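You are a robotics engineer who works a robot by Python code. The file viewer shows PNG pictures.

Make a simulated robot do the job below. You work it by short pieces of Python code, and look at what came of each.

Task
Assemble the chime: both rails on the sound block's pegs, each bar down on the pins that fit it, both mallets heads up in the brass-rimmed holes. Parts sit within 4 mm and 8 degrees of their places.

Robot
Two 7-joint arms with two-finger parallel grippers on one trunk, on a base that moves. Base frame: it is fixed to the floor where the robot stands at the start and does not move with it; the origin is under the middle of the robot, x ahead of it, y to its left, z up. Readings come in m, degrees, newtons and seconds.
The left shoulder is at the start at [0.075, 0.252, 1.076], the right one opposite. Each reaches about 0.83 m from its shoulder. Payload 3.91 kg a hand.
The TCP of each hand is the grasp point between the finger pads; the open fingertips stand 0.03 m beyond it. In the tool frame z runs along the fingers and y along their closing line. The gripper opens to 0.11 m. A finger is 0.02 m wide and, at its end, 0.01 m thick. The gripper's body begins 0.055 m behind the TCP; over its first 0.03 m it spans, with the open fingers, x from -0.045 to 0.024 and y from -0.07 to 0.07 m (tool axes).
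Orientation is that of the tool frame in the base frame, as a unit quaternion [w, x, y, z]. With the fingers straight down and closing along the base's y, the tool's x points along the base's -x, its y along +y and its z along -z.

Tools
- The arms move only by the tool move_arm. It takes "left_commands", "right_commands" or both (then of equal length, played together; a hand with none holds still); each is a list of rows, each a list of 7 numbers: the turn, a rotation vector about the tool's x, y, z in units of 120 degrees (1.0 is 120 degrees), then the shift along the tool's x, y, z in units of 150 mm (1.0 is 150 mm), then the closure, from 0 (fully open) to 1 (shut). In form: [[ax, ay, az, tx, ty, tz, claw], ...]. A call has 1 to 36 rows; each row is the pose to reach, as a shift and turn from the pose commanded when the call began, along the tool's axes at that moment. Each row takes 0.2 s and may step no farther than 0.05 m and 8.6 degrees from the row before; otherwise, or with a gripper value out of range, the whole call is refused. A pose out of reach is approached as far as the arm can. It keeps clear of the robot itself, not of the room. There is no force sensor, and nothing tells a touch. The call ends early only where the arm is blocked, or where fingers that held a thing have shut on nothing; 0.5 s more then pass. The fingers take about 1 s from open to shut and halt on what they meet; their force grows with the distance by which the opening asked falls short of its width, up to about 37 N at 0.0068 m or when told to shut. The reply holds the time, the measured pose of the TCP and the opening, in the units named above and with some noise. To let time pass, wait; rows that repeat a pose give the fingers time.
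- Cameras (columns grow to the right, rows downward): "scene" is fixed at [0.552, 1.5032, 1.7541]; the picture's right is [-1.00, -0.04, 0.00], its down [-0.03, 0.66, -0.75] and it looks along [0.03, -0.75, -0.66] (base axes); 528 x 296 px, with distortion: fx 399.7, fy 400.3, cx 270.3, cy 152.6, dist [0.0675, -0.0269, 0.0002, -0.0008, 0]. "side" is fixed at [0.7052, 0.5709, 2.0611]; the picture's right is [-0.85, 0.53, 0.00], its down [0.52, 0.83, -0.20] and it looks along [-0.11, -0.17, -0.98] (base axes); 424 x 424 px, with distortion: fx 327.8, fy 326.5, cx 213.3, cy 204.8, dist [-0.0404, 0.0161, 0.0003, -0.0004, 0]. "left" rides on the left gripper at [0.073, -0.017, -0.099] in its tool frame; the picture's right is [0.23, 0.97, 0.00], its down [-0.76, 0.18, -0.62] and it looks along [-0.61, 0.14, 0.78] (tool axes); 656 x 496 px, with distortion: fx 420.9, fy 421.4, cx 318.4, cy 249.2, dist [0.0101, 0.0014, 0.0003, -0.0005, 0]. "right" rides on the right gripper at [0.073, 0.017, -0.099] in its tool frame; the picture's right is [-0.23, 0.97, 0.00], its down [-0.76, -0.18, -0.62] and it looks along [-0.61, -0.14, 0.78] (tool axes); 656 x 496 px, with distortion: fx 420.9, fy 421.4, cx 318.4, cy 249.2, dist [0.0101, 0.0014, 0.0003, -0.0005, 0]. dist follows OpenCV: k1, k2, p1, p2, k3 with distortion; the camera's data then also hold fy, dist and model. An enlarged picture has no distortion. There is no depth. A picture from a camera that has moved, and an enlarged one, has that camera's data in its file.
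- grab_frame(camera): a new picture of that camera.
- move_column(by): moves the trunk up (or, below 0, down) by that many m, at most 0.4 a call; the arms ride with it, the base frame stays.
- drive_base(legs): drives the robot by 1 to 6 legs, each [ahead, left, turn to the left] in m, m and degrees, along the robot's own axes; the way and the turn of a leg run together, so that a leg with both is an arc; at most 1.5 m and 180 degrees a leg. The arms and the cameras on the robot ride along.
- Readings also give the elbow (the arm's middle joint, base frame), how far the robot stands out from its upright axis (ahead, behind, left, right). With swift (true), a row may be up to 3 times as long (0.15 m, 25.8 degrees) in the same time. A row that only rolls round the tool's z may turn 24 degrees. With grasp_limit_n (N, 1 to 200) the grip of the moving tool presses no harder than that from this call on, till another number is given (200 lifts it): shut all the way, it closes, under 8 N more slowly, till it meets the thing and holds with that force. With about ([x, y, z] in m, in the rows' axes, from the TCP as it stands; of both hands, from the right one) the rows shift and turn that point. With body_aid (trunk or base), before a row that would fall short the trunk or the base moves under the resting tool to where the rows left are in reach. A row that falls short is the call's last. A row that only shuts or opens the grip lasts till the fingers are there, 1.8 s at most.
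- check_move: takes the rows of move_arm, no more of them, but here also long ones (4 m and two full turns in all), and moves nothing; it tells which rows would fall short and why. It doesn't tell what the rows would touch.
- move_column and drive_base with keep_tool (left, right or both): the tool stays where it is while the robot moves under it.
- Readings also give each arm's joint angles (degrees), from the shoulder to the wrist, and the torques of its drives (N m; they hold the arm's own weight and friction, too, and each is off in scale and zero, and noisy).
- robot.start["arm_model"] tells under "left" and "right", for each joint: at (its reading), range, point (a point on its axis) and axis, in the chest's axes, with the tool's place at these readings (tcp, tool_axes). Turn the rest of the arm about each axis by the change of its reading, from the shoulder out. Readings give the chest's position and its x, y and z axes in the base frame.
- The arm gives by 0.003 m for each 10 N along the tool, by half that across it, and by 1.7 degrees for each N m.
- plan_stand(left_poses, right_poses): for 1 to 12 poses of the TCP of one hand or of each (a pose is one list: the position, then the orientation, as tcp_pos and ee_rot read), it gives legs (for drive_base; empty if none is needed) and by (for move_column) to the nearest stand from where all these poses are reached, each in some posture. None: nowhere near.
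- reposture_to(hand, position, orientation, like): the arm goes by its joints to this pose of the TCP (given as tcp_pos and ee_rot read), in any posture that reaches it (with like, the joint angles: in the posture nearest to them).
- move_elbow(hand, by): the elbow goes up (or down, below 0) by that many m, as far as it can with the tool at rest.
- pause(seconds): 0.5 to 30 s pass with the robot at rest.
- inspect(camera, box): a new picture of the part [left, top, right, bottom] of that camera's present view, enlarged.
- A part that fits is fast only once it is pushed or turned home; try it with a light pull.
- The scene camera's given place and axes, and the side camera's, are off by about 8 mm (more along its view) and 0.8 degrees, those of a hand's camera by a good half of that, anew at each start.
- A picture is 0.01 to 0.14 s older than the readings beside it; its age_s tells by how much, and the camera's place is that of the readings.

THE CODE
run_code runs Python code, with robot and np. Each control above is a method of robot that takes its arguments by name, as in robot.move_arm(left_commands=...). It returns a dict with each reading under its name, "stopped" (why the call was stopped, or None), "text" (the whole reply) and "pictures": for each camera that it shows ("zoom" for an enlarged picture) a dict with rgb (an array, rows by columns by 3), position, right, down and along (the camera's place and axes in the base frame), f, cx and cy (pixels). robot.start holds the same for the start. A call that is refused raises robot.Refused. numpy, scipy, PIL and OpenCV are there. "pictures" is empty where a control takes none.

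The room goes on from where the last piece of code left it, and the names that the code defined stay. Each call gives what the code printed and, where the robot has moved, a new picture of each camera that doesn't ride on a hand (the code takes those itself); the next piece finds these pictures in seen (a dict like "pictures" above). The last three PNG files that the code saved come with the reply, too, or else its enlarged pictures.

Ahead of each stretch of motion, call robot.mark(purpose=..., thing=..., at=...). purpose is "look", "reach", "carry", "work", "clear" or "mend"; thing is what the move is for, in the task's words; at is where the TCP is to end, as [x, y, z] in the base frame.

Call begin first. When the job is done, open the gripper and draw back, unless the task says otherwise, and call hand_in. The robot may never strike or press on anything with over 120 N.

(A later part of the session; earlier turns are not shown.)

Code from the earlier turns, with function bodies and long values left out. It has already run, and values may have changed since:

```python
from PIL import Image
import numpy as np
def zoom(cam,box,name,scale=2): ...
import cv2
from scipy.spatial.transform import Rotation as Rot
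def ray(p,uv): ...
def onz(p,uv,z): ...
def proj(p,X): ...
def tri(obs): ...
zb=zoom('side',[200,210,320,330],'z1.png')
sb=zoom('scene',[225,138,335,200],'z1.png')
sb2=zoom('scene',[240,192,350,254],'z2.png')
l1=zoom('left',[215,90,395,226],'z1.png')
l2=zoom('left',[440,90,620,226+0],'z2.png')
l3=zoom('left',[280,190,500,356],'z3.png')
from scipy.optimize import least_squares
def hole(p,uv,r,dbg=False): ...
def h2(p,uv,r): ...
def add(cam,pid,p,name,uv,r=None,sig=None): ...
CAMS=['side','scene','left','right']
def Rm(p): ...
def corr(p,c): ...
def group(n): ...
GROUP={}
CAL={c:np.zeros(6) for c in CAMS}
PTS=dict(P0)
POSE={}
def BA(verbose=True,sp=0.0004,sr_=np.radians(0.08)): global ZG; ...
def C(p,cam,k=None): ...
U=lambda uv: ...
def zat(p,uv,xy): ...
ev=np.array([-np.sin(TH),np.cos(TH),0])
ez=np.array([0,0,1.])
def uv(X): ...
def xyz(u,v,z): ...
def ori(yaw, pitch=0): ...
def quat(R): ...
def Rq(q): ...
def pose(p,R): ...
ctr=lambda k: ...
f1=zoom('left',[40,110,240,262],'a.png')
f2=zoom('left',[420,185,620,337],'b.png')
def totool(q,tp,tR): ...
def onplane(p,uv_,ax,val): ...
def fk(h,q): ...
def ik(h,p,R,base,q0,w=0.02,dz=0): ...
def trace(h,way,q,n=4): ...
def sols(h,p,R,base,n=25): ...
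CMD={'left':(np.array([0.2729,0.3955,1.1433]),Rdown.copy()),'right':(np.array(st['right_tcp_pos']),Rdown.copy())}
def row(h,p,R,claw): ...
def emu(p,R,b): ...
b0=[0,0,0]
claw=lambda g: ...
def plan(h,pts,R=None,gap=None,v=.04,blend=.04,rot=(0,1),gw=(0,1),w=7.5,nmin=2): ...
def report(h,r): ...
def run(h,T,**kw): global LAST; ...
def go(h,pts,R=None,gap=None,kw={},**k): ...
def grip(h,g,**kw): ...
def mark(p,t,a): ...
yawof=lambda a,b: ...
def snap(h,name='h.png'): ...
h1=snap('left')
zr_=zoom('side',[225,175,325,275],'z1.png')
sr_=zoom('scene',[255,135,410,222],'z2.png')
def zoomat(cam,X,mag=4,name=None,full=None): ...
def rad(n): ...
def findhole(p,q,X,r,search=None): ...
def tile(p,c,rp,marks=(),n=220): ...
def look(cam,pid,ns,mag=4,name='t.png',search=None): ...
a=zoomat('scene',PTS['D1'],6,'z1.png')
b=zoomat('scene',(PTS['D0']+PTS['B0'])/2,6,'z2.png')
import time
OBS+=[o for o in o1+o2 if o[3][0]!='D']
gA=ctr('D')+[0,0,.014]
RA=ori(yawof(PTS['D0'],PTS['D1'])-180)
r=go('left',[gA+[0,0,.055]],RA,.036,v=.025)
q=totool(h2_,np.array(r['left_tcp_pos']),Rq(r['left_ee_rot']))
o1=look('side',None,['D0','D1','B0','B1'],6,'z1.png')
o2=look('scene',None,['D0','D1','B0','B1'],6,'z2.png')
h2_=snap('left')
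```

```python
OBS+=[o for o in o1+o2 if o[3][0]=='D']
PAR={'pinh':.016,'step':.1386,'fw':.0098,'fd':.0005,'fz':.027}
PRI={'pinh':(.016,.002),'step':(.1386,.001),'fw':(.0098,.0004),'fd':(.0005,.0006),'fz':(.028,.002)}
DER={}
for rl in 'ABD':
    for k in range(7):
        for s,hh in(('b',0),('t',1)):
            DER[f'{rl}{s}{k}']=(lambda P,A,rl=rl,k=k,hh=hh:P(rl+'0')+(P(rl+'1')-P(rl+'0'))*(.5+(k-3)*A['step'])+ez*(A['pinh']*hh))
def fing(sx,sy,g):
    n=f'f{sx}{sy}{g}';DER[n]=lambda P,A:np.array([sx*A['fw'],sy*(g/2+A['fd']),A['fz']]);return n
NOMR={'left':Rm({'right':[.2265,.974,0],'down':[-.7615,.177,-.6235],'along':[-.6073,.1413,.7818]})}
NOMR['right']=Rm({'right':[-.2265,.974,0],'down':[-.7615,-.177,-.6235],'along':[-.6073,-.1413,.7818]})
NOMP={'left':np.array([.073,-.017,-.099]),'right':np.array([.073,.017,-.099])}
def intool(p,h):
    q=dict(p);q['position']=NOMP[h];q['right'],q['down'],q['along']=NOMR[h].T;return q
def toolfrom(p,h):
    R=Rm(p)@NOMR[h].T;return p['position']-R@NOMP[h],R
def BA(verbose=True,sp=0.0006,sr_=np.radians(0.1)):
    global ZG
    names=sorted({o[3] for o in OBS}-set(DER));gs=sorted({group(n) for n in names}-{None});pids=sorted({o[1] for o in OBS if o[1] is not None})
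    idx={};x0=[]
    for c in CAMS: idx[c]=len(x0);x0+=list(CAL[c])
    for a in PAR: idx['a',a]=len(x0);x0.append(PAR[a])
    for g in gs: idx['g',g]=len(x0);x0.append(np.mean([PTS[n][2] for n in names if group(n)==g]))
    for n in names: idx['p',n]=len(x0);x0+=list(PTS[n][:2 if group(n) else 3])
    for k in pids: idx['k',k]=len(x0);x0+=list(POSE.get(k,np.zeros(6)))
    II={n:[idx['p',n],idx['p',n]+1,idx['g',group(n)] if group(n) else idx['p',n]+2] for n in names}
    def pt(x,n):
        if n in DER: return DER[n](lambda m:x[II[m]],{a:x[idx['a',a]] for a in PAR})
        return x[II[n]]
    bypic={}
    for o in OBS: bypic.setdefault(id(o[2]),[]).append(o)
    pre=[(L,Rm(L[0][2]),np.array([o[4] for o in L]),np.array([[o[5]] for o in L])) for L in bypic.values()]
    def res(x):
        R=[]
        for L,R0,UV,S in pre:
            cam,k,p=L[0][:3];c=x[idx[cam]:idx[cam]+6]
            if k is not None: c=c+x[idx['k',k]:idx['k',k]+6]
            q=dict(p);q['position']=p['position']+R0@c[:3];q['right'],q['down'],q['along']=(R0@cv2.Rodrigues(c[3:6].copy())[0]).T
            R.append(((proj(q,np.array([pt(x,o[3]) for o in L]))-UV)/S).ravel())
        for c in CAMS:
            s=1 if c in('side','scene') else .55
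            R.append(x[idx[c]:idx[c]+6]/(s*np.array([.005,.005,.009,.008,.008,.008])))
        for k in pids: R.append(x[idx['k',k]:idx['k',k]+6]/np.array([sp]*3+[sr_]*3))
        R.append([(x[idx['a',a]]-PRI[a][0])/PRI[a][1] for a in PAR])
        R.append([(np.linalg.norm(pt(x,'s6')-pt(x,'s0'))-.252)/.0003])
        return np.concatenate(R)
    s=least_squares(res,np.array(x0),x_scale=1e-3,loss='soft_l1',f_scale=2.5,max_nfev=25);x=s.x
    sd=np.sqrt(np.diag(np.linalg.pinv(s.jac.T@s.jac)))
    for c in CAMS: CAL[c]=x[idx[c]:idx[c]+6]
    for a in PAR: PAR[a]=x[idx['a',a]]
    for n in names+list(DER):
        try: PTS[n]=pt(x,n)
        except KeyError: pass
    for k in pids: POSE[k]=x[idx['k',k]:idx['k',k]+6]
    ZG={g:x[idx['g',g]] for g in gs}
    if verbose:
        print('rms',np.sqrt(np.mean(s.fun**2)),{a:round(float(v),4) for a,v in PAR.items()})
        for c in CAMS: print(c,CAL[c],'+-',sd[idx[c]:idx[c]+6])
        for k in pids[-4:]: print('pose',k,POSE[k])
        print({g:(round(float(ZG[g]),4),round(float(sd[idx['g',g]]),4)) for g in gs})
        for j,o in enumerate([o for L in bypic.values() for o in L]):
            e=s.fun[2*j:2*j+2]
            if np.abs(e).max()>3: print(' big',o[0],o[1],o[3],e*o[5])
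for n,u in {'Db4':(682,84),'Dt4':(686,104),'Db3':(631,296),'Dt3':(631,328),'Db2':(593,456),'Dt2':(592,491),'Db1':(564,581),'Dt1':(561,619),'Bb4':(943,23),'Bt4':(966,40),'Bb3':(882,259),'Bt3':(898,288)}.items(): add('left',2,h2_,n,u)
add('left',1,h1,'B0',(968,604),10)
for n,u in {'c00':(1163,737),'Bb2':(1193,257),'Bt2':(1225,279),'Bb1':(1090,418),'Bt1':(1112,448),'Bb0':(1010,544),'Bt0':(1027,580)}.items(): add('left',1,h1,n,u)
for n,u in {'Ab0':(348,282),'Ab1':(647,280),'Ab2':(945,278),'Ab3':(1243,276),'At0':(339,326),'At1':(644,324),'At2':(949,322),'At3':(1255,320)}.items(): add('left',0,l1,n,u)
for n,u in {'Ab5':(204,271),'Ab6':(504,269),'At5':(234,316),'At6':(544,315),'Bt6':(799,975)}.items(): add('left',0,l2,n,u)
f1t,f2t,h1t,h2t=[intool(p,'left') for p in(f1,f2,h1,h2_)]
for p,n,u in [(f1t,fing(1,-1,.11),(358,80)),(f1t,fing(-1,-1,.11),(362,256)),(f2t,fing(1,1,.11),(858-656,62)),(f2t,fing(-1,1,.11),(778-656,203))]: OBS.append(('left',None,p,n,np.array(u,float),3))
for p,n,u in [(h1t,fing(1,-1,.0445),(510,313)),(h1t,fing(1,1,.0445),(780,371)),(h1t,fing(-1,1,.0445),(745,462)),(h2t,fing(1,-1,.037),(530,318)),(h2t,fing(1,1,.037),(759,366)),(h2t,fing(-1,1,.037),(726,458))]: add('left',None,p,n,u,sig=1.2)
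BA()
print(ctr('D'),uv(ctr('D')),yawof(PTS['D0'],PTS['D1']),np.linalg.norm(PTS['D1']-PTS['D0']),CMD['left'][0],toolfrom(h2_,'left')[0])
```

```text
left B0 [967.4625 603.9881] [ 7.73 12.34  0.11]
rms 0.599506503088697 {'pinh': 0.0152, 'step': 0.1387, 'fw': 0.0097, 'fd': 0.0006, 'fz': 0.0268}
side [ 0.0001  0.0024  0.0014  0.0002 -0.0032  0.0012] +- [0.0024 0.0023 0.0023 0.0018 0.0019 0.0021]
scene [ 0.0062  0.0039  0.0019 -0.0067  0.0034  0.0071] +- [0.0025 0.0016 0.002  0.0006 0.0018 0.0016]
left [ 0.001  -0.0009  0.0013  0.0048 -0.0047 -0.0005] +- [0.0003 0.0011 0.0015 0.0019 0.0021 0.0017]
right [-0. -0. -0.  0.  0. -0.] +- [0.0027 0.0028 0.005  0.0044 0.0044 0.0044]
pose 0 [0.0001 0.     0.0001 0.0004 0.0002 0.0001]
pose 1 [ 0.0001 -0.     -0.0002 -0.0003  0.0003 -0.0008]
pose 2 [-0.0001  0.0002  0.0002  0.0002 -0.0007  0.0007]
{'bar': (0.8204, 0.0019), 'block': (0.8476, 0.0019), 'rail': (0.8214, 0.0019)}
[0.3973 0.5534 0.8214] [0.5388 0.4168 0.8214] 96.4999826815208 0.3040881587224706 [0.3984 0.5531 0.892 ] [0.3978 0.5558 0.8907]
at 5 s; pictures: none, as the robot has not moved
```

```python
for n,ob in {'pn0':[('side',None,zb,(262,188)),('scene',None,sb,(472,143)),('left',0,l3,(427,693)),('left',2,h2_,(1222,751))],'pf0':[('side',None,zb,(171,293)),('scene',None,sb,(271,179)),('left',0,l3,(432,914))],'pn1':[('side',None,zb,(740,555)),('scene',None,sb2,(662,284))],'pf1':[('side',None,zb,(607,723)),('scene',None,sb2,(304,361))]}.items():
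    for c,k,p,u in ob: add(c,k,p,n,u,sig=.6)
    GROUP[n]='peg';PTS[n]=tri([(C(p,c,k),U(u)) for c,k,p,u in ob])[0]
BA(False)
def blockframe():
    S=np.array([PTS[f's{i}'] for i in range(7)]);o=S.mean(0);b=np.linalg.svd(S-o)[2][0];b*=np.sign(b@ev);return o,np.cross(b,ez),b
bo,bu,bv=blockframe()
for n in['pn0','pf0','pn1','pf1','mh0','mh1','c00','c11']: print(n,np.array([(PTS[n]-bo)@bu,(PTS[n]-bo)@bv,PTS[n][2]-bo[2]])*1e3)
print(np.linalg.norm(PTS['pn1']-PTS['pn0']),np.linalg.norm(PTS['pf1']-PTS['pf0']),yawof(0*bu,bu))
gA=ctr('D')+[0,0,.014];RA=ori(yawof(PTS['D0'],PTS['D1'])-180)
mark('reach','rail',gA)
go('left',[gA],RA,v=.02)
r=grip('left',0)
h3=snap('left');q=totool(h3,np.array(r['left_tcp_pos']),Rq(r['left_ee_rot']));print(q['position'],q['along'])
o1=look('side',None,['D0','D1'],6,'z1.png')
```

```text
pn0 [ -35.9422 -151.9746   15.7459]
pf0 [  36.2825 -152.0716   15.7459]
pn1 [-54.2141 150.9285  15.7459]
pf1 [ 53.712  151.0371  15.7459]
mh0 [ -44.9161 -194.2575    0.    ]
mh1 [  45.2627 -194.1929    0.    ]
c00 [ -79.8861 -216.785     0.    ]
c11 [ 79.4164 172.9975   0.    ]
0.30345368554449353 0.3036094245194733 16.610319832931733
t=6.6 stop=None uvz=[0.5383 0.4163 0.834 ] err(mm,uvz)=[-0.5 -0.4 -1.2] rot err=[0.13 0.22 0.16] gap=0.0372
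   q=[59.0, 92.8, -38.6, 103.5, 89.8, -78.9, -71.5] tq=[7.07, 15.93, 8.54, -0.31, -0.14, -0.05, 0.1]
t=7.4 stop=None uvz=[0.5383 0.4164 0.8341] err(mm,uvz)=[-0.5 -0.3 -1.1] rot err=[0.13 0.22 0.16] gap=0.017
   q=[59.0, 92.8, -38.6, 103.5, 89.8, -78.9, -71.5] tq=[6.99, 15.05, 8.43, -0.28, -0.09, -0.1, 0.04]
[ 0.0734 -0.0161 -0.0996] [-0.6068  0.142   0.782 ]
side D0 d(mm uv) [-0.28  0.13] [10.4  10.66  0.09] True
side D1 d(mm uv) [-0.33  0.07] [10.9  11.48  0.08] True
at 7 s; pictures: scene, side, h.png, z1.png
```

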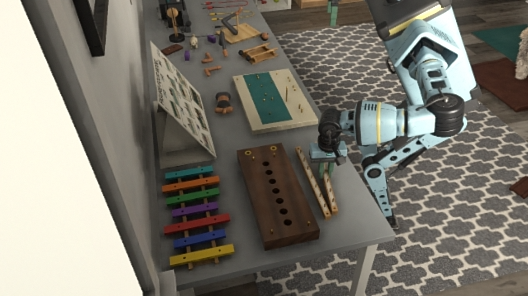

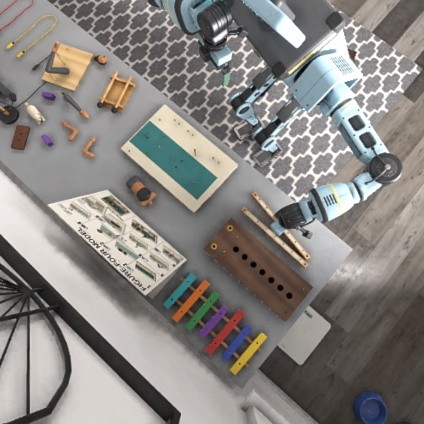

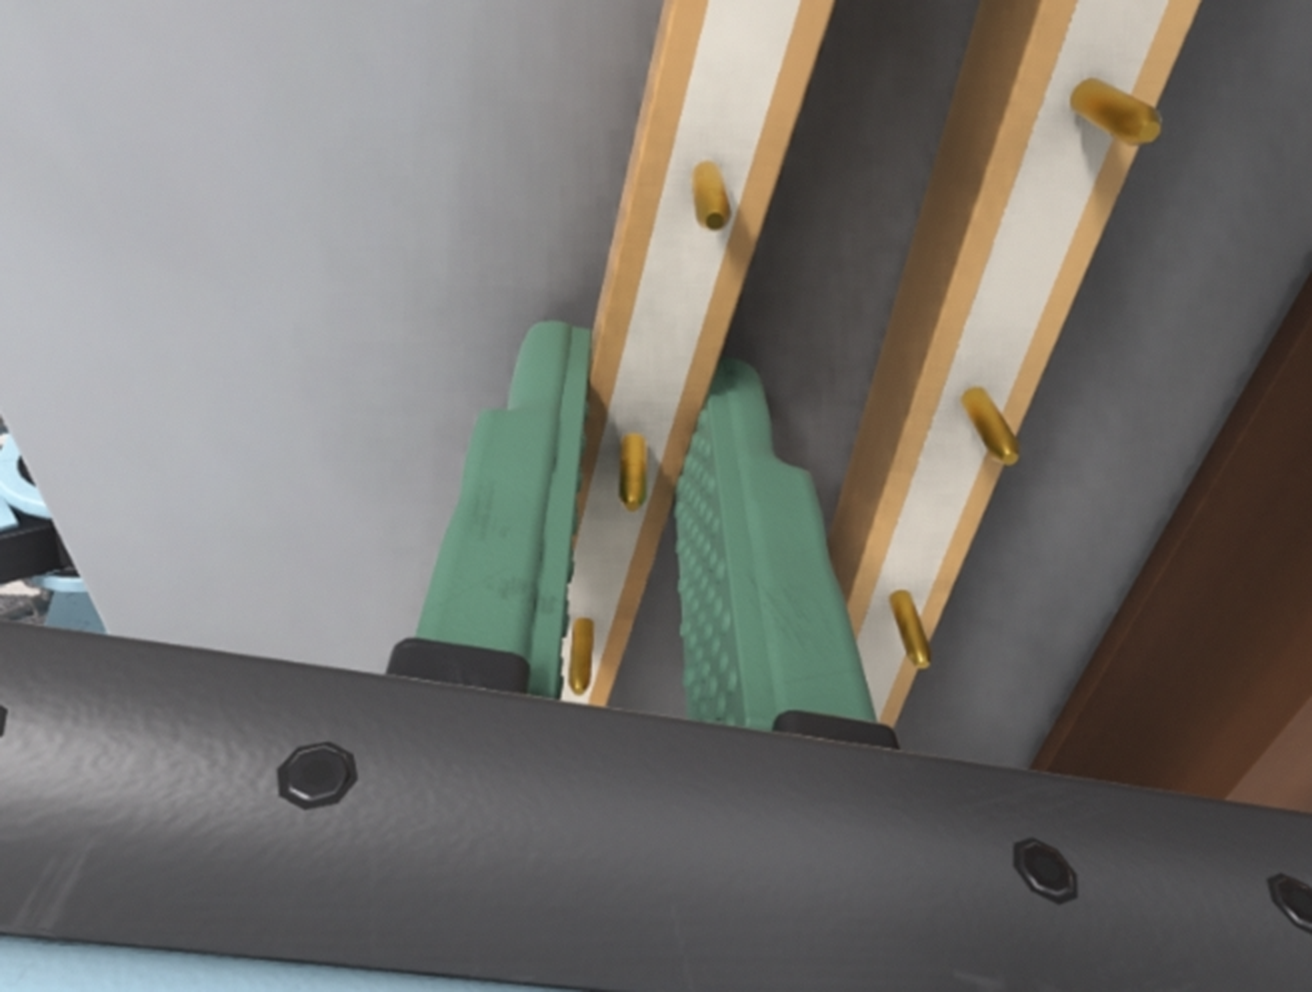

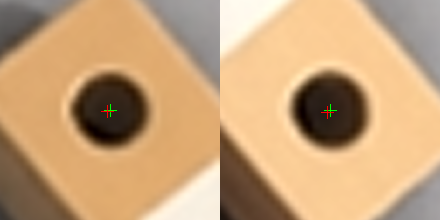

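```python
for n,u in {'Bb4':(1089,98),'Bt4':(1150,125),'Bb3':(976,400),'Bt3':(1010,458),'Bb2':(901,599),'Bt2':(922,663)}.items(): add('left',3,h3,n,u)
BA()
bo,bu,bv=blockframe()
def B(u,v,z=0): return bo+u*bu+v*bv+z*ez
PEG={'n':(B(-.0361,-.152),B(-.054,.151)),'f':(B(.0361,-.152),B(.054,.151))}
def Rz(d): return Rot.from_euler('z',d,degrees=True).as_matrix()
dy=yawof(*PEG['n'])-yawof(PTS['D0'],PTS['D1'])
off=CMD['left'][0]-(ctr('D')+xyz(-.0003,0,0))
tN=(PEG['n'][0]+PEG['n'][1])/2+ez*.019+Rz(dy)@off;RN=Rz(dy)@CMD['left'][1]
print(dy,off,tN)
mark('carry','rail',tN)
p0=CMD['left'][0]
r=go('left',[[p0[0],p0[1],.93],tN+[0,0,.05],tN+[0,0,.022]],RN,v=.025,blend=.035,rot=(.25,.85))
h4=snap('left');q=totool(h4,np.array(r['left_tcp_pos']),Rq(r['left_ee_rot']));print(q['position'],q['along'])
PTS['E0'],PTS['E1']=[p+ez*(.019+.022) for p in PEG['n']]
o1=look('side',None,['E0','E1'],6,'z1.png');o2=look('scene',None,['E0','E1'],6,'z1.png')
a=zoomat('scene',PEG['n'][1]+ez*.02,6,'z2.png');b=zoomat('scene',PEG['n'][0]+ez*.02,6,'z3.png');h4=snap('left')
```

```text
rms 0.6357132903012195 {'pinh': 0.0151, 'step': 0.1387, 'fw': 0.0097, 'fd': 0.0005, 'fz': 0.0268}
side [-0.0002  0.003   0.0014  0.0008 -0.0032  0.0013] +- [0.0023 0.0022 0.0023 0.0017 0.0018 0.0021]
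scene [ 0.0053  0.0037  0.0023 -0.0066  0.0039  0.0068] +- [0.0024 0.0016 0.002  0.0006 0.0018 0.0016]
left [ 0.0009 -0.0009  0.0015  0.0049 -0.004   0.0006] +- [0.0003 0.0011 0.0015 0.0018 0.002  0.0017]
right [-0.  0. -0.  0.  0.  0.] +- [0.0027 0.0027 0.005  0.0044 0.0044 0.0044]
pose 0 [-0.      0.0003  0.      0.0001 -0.0004 -0.0009]
pose 1 [ 0.0002  0.0002 -0.0003 -0.0007  0.0006 -0.0007]
pose 2 [-0.0001  0.0006 -0.0002 -0.0008 -0.0002  0.0024]
pose 3 [-0.0003 -0.0009  0.0006  0.0017 -0.0008 -0.0001]
{'bar': (0.8205, 0.0019), 'block': (0.8479, 0.0019), 'peg': (0.8636, 0.0019), 'rail': (0.8218, 0.0018)}
 big left 3 Bt4 [-0.0655  2.4627]
13.503838603731651 [0.0001 0.0002 0.0134] [0.5149 0.6489 0.8803]
t=10.2 stop=None uvz=[0.679  0.4756 0.9008] err(mm,uvz)=[ 0.2  0.9 -1.5] rot err=[0.02 0.16 0.21] gap=0.017
   q=[92.7, 62.0, -33.3, 56.4, 60.9, -107.1, -86.6] tq=[12.97, 9.84, 6.03, 3.61, -0.03, -0.05, 0.1]
[ 0.0738 -0.0165 -0.0977] [-0.6081  0.1389  0.7816]
side E0 d(mm uv) [0.13 1.4 ] [11.6  11.74  0.09] True
side E1 d(mm uv) [-0.3  1.3] [11.69 12.75  0.08] True
scene E0 d(mm uv) [0.11 1.56] [ 8.15 12.97  0.13] True
scene E1 d(mm uv) [-0.45  1.87] [11.78 15.52  0.09] True
at 10 s; pictures: scene, side, z2.png, z3.png, h.png
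```

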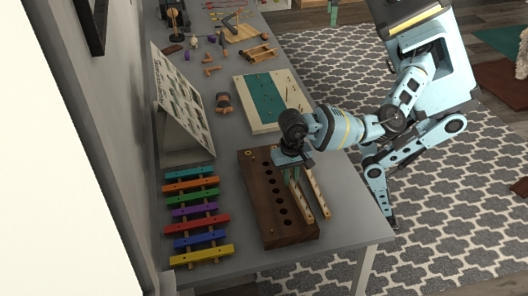

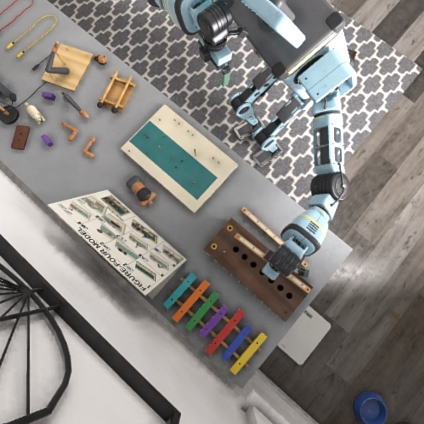

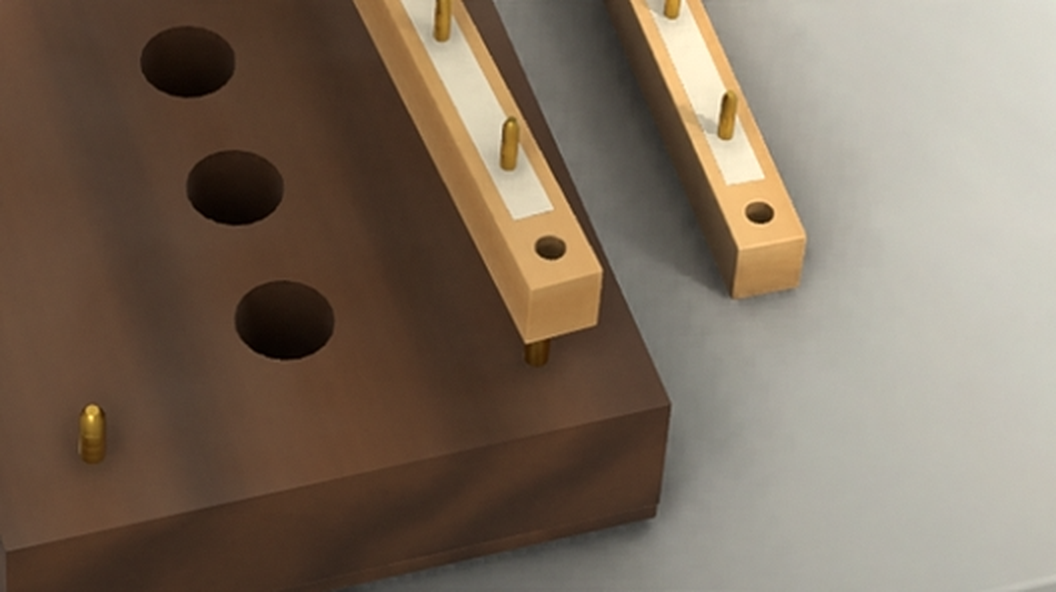

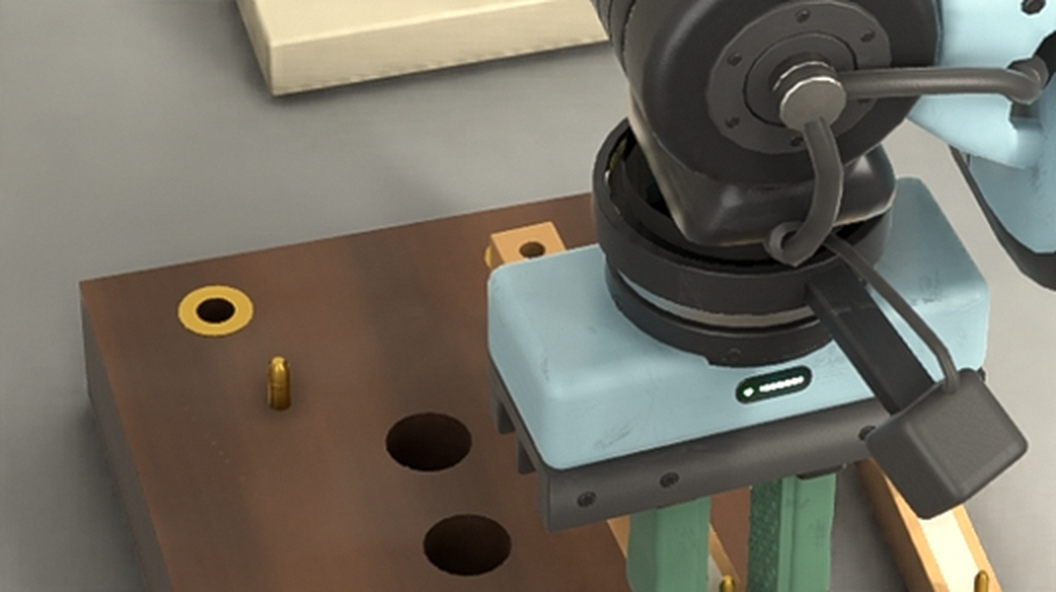

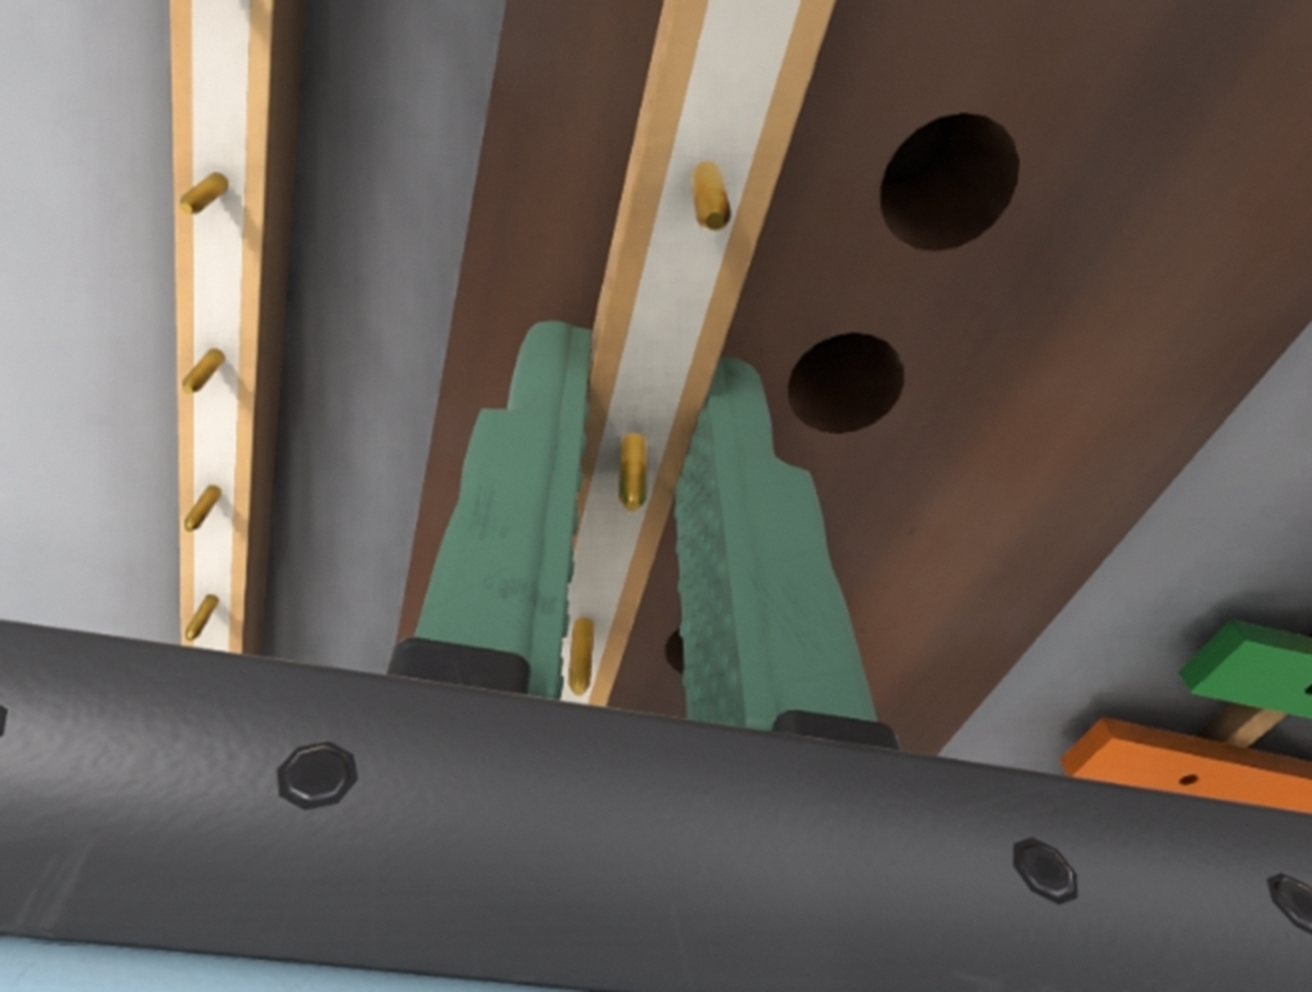

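```python
for n,u in {'Bb5':(218,182),'Bt5':(187,208),'Bb4':(216,357),'Bt4':(188,388),'Bb3':(214,492),'Bt3':(189,527),'Bb2':(212,601),'Bt2':(190,637)}.items(): add('left',4,h4,n,u)
add('left',4,h4,'s4',(950,181),68,sig=.6);add('left',4,h4,'s3',(846,382),54,sig=.6)
OBS+=look('left',4,['orange0'],4,'z1.png',search=.004)
tN2=tN+xyz(.0001,-.0013,0);RN2=Rz(-.08)@RN
mark('carry','rail',tN2)
r=go('left',[tN2+[0,0,.018],tN2],RN2,v=.005,blend=.002)
def meas(ns,name='z1.png',search=None):
    o1=look('side',None,ns,6,'a.png',search);o2=look('scene',None,ns,6,'b.png',search);out={}
    A,Bb=np.array(Image.open('a.png')),np.array(Image.open('b.png'));Image.fromarray(np.hstack([A,Bb])).save(name)
    import os;os.remove('a.png');os.remove('b.png')
    for n in ns:
        L=[(C(o[2],o[0]),o[4]) for o in o1+o2 if o[3]==n]
        if len(L)==2: X,e=tri(L);out[n]=X;print(' ',n,'3D off mm',np.round(uv(X-PTS[n])*1e3,2),np.round(e[0]*1e3,2))
    return out
PTS['E0'],PTS['E1']=[p+ez*(.019) for p in PEG['n']]
meas(['E0','E1'])
a=zoomat('scene',PEG['n'][1]+ez*.02,6,'z2.png');h5=snap('left')
```

```text
left s4 [948.9695 181.6496] [60.71 76.32  0.12]
left s3 [845.6266 382.7849] [48.19 59.76  0.11]
left orange0 d(mm uv) [-0.62  0.34] [18.99 39.85  0.21] True
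t=11.9 stop=None uvz=[0.6786 0.4738 0.8805] err(mm,uvz)=[-0.3  0.3  0.2] rot err=[0.11 0.23 0.13] gap=0.017
   q=[90.1, 61.7, -33.1, 56.2, 61.3, -104.8, -86.5] tq=[13.75, 8.66, 6.02, 3.49, 0.15, 0.23, 0.11]
side E0 d(mm uv) [0.47 0.1 ] [11.32 11.5   0.08] True
side E1 d(mm uv) [0.32 0.59] [11.41 12.31  0.07] True
scene E0 d(mm uv) [ 0.14 -1.62] [ 8.42 12.68  0.1 ] True
scene E1 d(mm uv) [-0.01 -0.82] [11.8  15.34  0.07] True
  E0 3D off mm [0.65 0.14 1.61] 0.02
  E1 3D off mm [0.49 0.26 1.44] 0.03
at 12 s; pictures: scene, side, z1.png, z2.png, h.png
```

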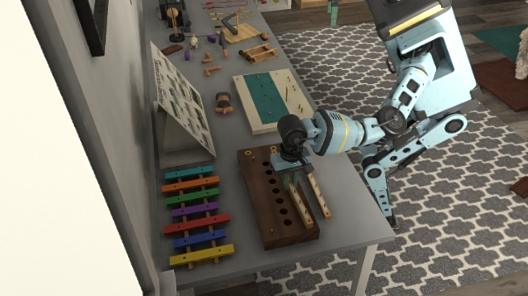

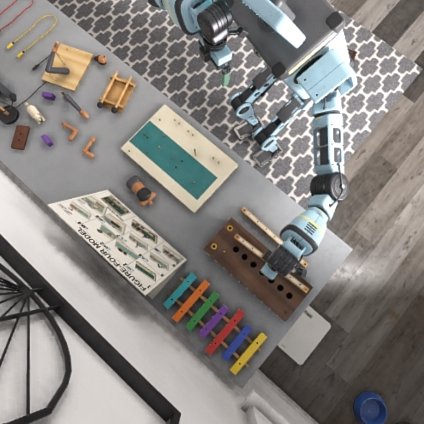

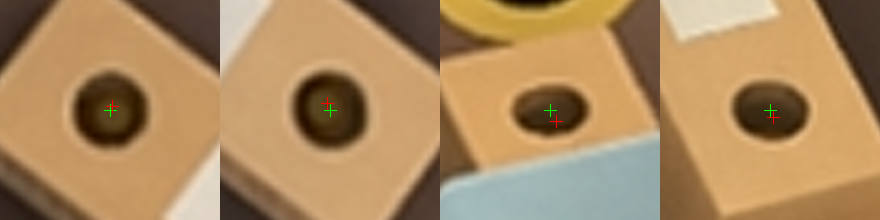

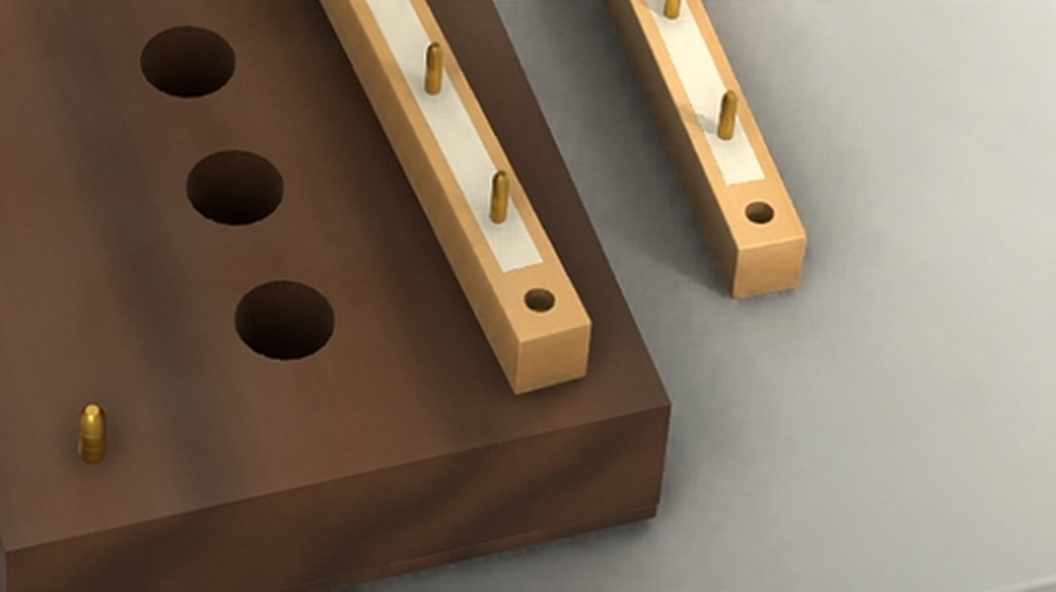

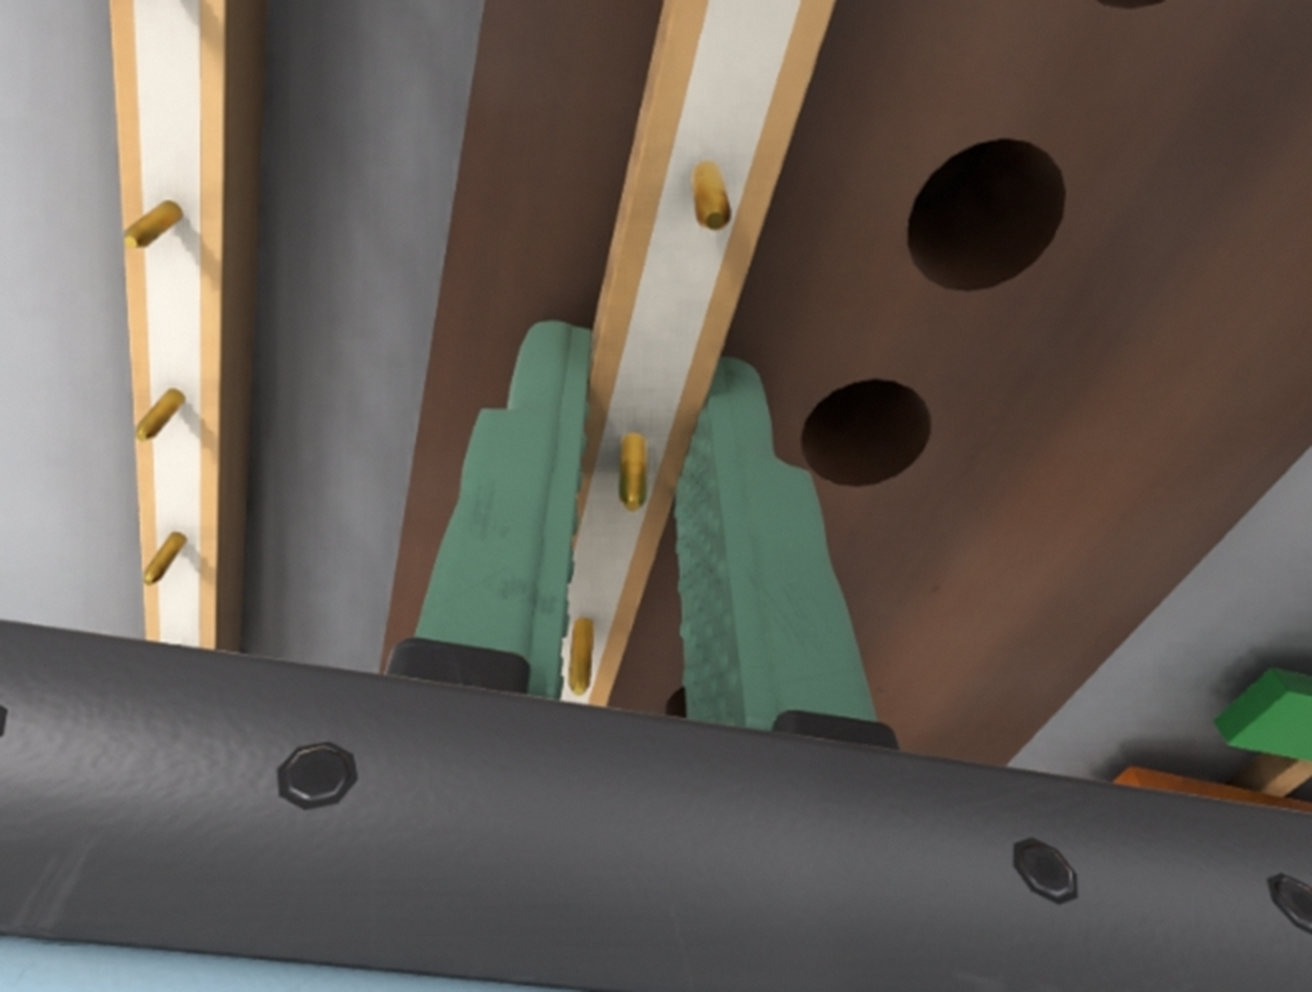

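```python
mark('work','rail',tN2-ez*.005)
r=go('left',[tN2-ez*.005],v=.003)
meas(['E0','E1'])
a=zoomat('scene',PEG['n'][1]+ez*.02,6,'z2.png');h6=snap('left')
```

```text
t=12.4 stop=None uvz=[0.6784 0.4737 0.88  ] err(mm,uvz)=[-0.5  0.3  4.7] rot err=[0.09 0.07 0.13] gap=0.017
   q=[89.8, 61.8, -32.9, 56.3, 61.3, -104.4, -86.5] tq=[9.18, 7.8, 4.22, 2.39, 0.19, 0.01, 0.12]
side E0 d(mm uv) [0.47 0.11] [11.37 11.49  0.09] True
side E1 d(mm uv) [0.45 0.47] [11.52 12.29  0.05] True
scene E0 d(mm uv) [ 0.32 -0.96] [ 8.25 12.82  0.11] True
scene E1 d(mm uv) [ 0.34 -0.34] [11.84 15.26  0.07] True
  E0 3D off mm [0.61 0.13 1.  ] 0.01
  E1 3D off mm [0.59 0.27 0.82] 0.02
at 12 s; pictures: scene, side, z1.png, z2.png, h.png
```

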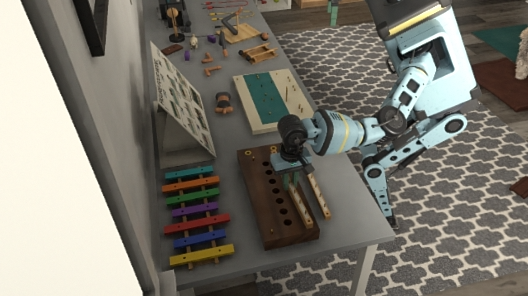

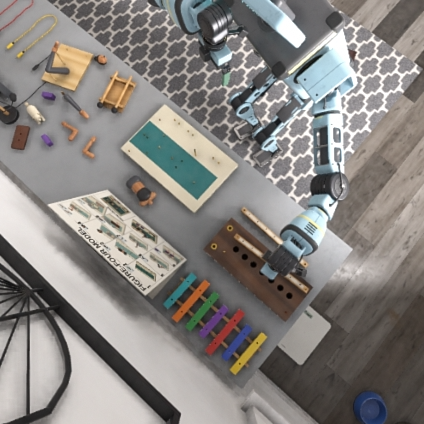

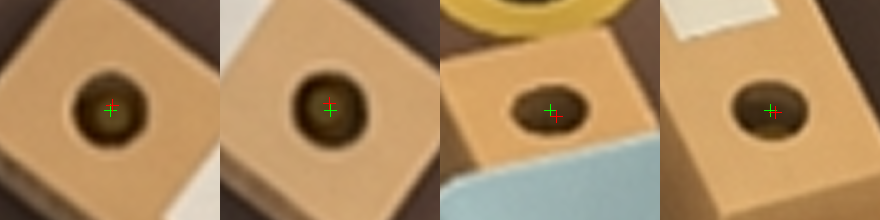

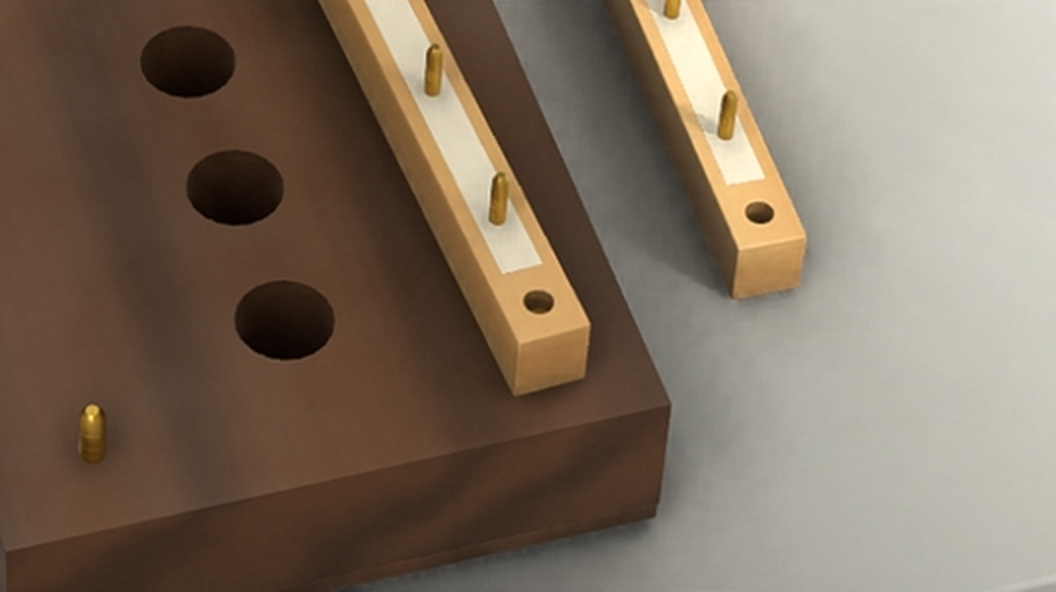

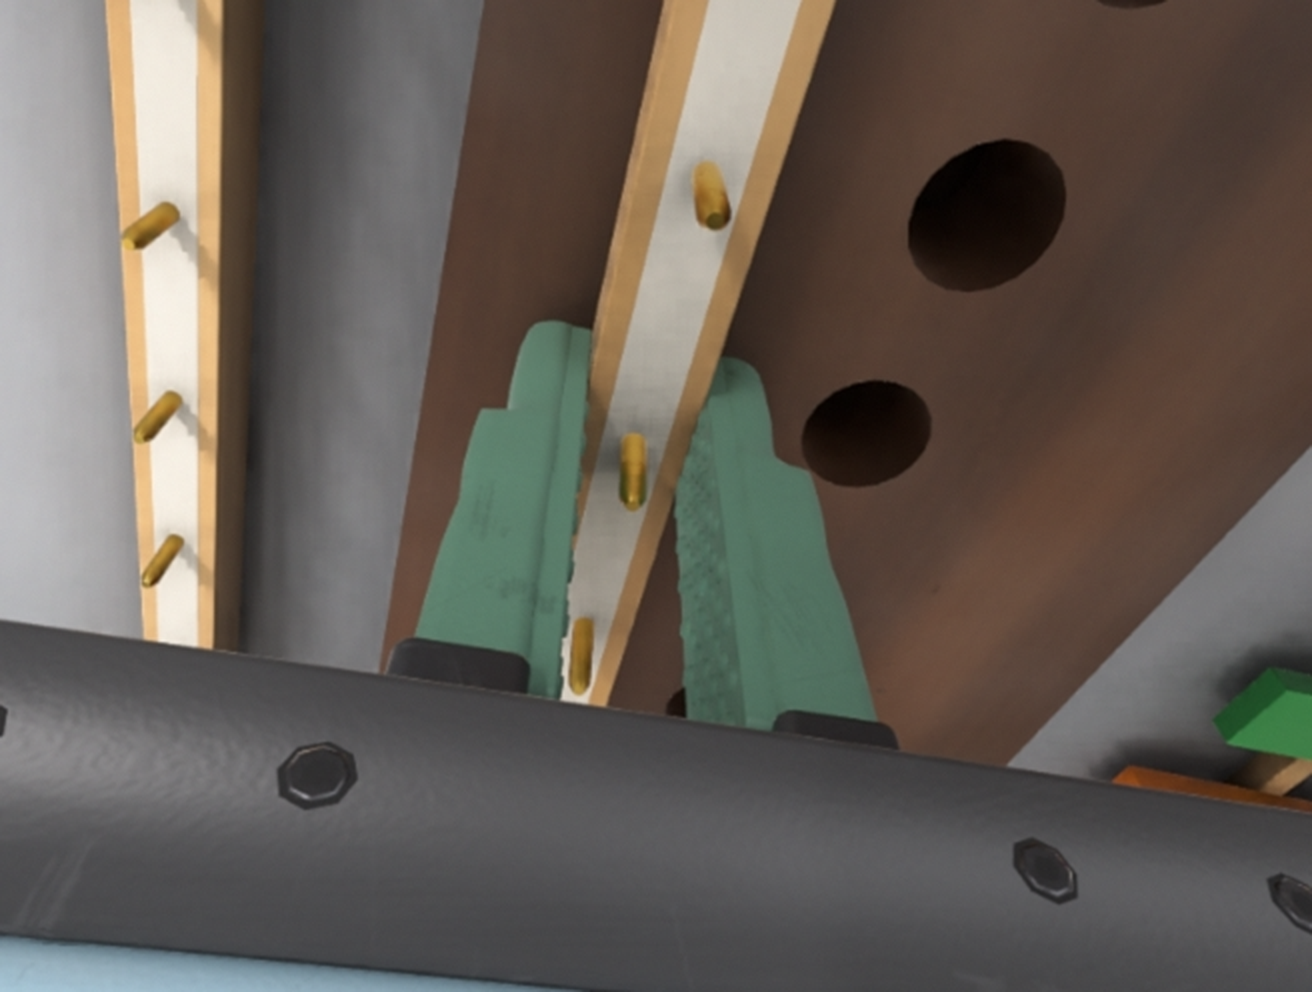

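```python
A_=C(a,'scene');c=onz(A_,U((517,341)),ZG['block']+.0199);print('rail underside above block mm',(zat(A_,(513,396),c)[2]-ZG['block'])*1e3)
mark('clear','rail',tN2+ez*.05)
p0,R0=CMD['left']
gB=ctr('B')+[0,0,.0135];RB_=ori(yawof(PTS['B0'],PTS['B1'])-180)
run('left',[(p0+ez*.003,R0,.03),(p0+ez*.004,R0,.038)])
mark('reach','rail',gB)
r=go('left',[tN2+ez*.055,gB+ez*.1,gB+ez*.05],RB_,v=.025,blend=.03,rot=(.3,.9))
meas(['B0','B1','E0','E1'])
h7=snap('left')
```

```text
rail underside above block mm -0.39936249811622915
t=13.5 stop=None uvz=[0.679  0.4729 0.88  ] err(mm,uvz)=[ 0.1 -0.5  0.7] rot err=[0.09 0.07 0.13] gap=0.0379
   q=[89.5, 61.9, -32.8, 56.8, 61.5, -104.4, -86.2] tq=[12.51, 10.5, 6.16, 3.4, 0.01, 0.04, 0.11]
t=15.9 stop=None uvz=[0.5891 0.428  0.8849] err(mm,uvz)=[-0.4  0.4 -0.4] rot err=[-0.09 -0.07 -0.01] gap=0.0379
   q=[71.8, 81.9, -34.2, 91.1, 84.0, -96.5, -69.3] tq=[9.26, 13.65, 8.55, 0.93, -0.1, -0.14, 0.1]
side B0 d(mm uv) [ 0.12 -0.01] [10.41 10.76  0.07] True
side B1 d(mm uv) [-0.04  0.18] [10.89 11.46  0.07] True
side E0 d(mm uv) [0.53 0.05] [11.38 11.52  0.09] True
side E1 d(mm uv) [0.46 0.46] [11.37 12.29  0.06] True
scene B0 d(mm uv) [8.27 3.73] [14.07 18.29  1.36] False
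scene B1 d(mm uv) [-0.05 -0.13] [10.83 14.38  0.09] True
scene E0 d(mm uv) [ 0.36 -0.96] [ 8.4  12.64  0.09] True
scene E1 d(mm uv) [ 0.39 -0.33] [11.91 15.35  0.09] True
  B1 3D off mm [0.05 0.12 0.32] 0.02
  E0 3D off mm [0.65 0.07 0.94] 0.0
  E1 3D off mm [0.61 0.26 0.79] 0.03
at 16 s; pictures: scene, side, z1.png, h.png
```

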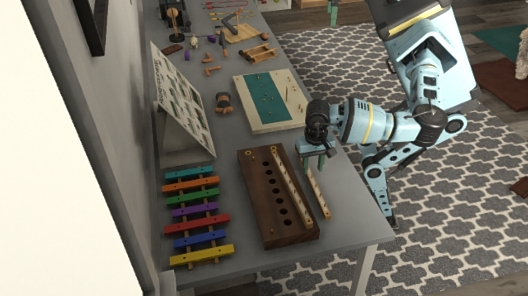

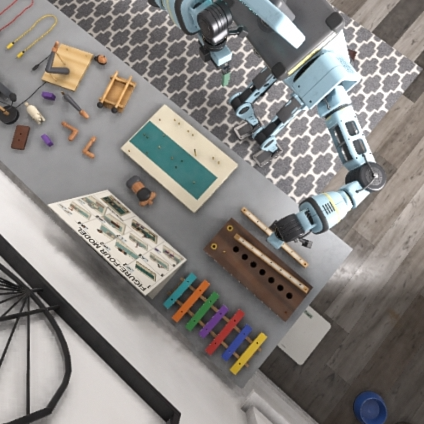

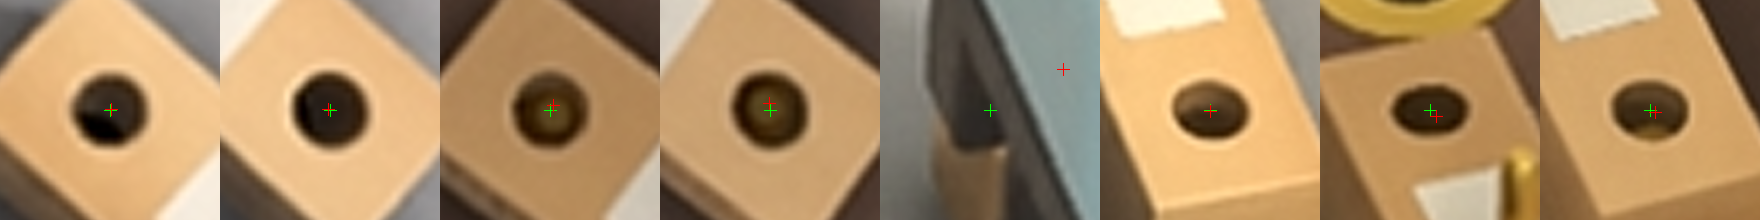

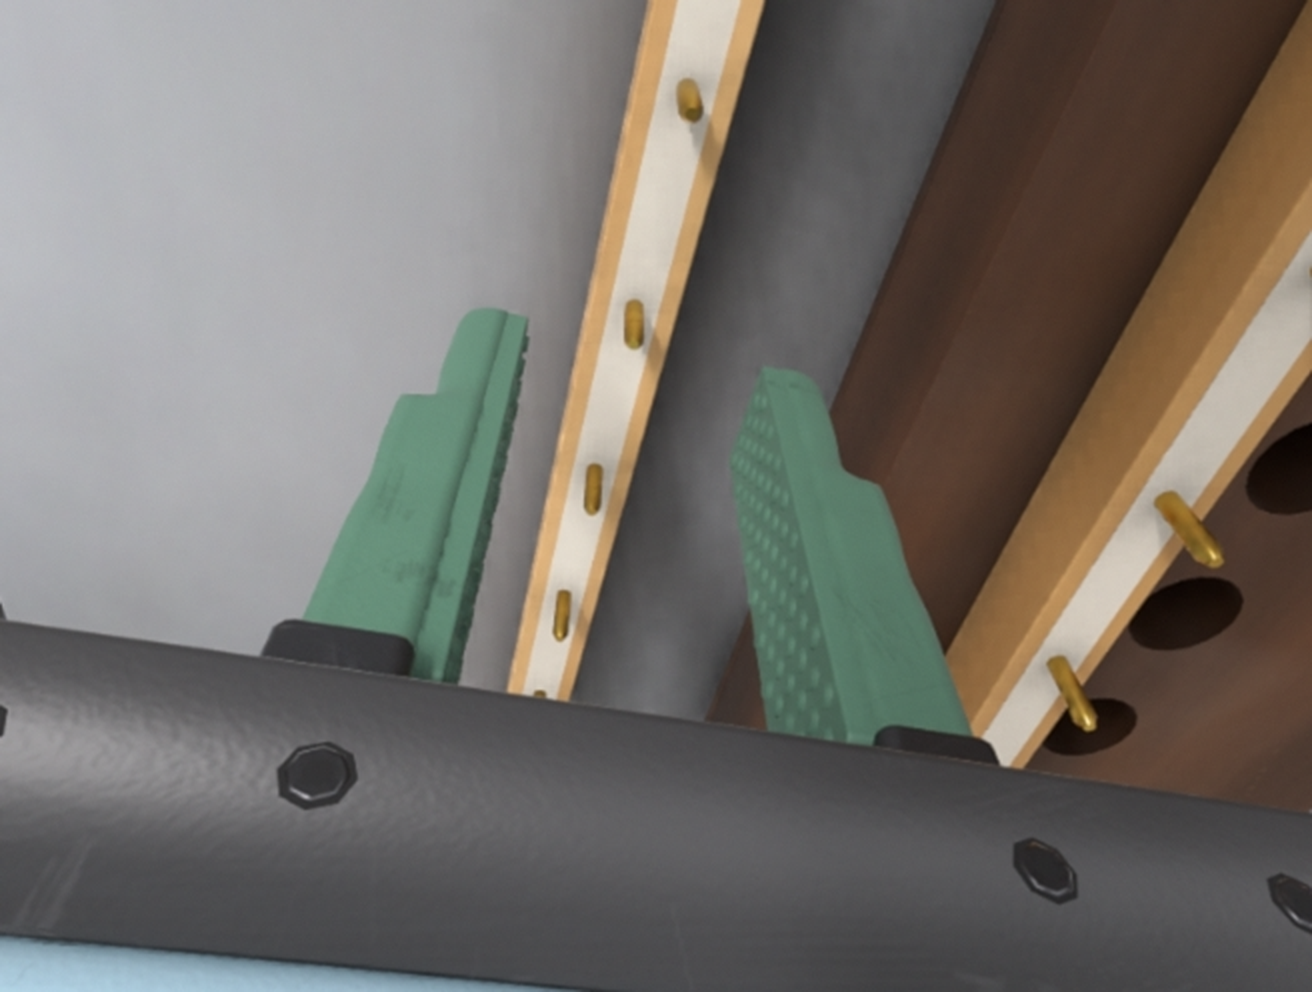

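```python
mark('reach','rail',gB)
go('left',[gB],v=.02);grip('left',0)
m=meas(['B0','B1'])
dy=yawof(*PEG['f'])-yawof(PTS['B0'],PTS['B1'])
off=CMD['left'][0]-ctr('B')
tF=(PEG['f'][0]+PEG['f'][1])/2+ez*.0199+Rz(dy)@off;RF=Rz(dy)@CMD['left'][1]
step=xyz(.295,.13,0);b2=[*step[:2],0]
mark('carry','rail',tF)
pre=tF-step+xyz(.015,.01,0);pre[2]=.96
seq=[(gB+ez*.06,RB_,b0),(pre,RF,b0),(tF,RF,b2)]
order=['red','orange','yellow','green','teal','blue','purple']
for i,k in enumerate(order):
    if k in('red','yellow','teal','purple'): seq+=[(ctr(k)+ez*.016,ori(16.6),b2),(PTS[f's{6-i}']+ez*.08,ori(16.6),b2)]
print(uv(pre),robot.check_move(left_commands=[row('left',*emu(p,R,b),1) for p,R,b in seq])['text'])
```

```text
t=17.1 stop=None uvz=[0.5891 0.4294 0.8364] err(mm,uvz)=[-0.4  1.8  1.1] rot err=[-0.09 -0.07 -0.01] gap=0.0379
   q=[66.5, 81.4, -36.3, 90.3, 83.0, -89.0, -69.5] tq=[8.56, 14.95, 8.47, 0.61, -0.06, 0.03, 0.02]
t=17.6 stop=None uvz=[0.5892 0.4295 0.8363] err(mm,uvz)=[-0.4  1.9  1. ] rot err=[-0.09 -0.07 -0.01] gap=0.0171
   q=[66.5, 81.4, -36.3, 90.3, 83.0, -89.0, -69.5] tq=[9.01, 14.21, 8.62, 0.68, -0.07, -0.09, 0.05]
side B0 d(mm uv) [ 0.16 -0.01] [10.39 10.79  0.08] True
side B1 d(mm uv) [-0.   0.2] [10.9  11.52  0.06] True
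scene B0 d(mm uv) [0.24 0.2 ] [ 7.79 11.64  0.09] True
scene B1 d(mm uv) [-0.04 -0.07] [10.74 14.44  0.08] True
  B0 3D off mm [ 0.14 -0.03 -0.21] 0.02
  B1 3D off mm [0.06 0.14 0.28] 0.01
[0.4888 0.3546 0.96  ] every row is in reach
at 18 s; pictures: scene, side, z1.png
```

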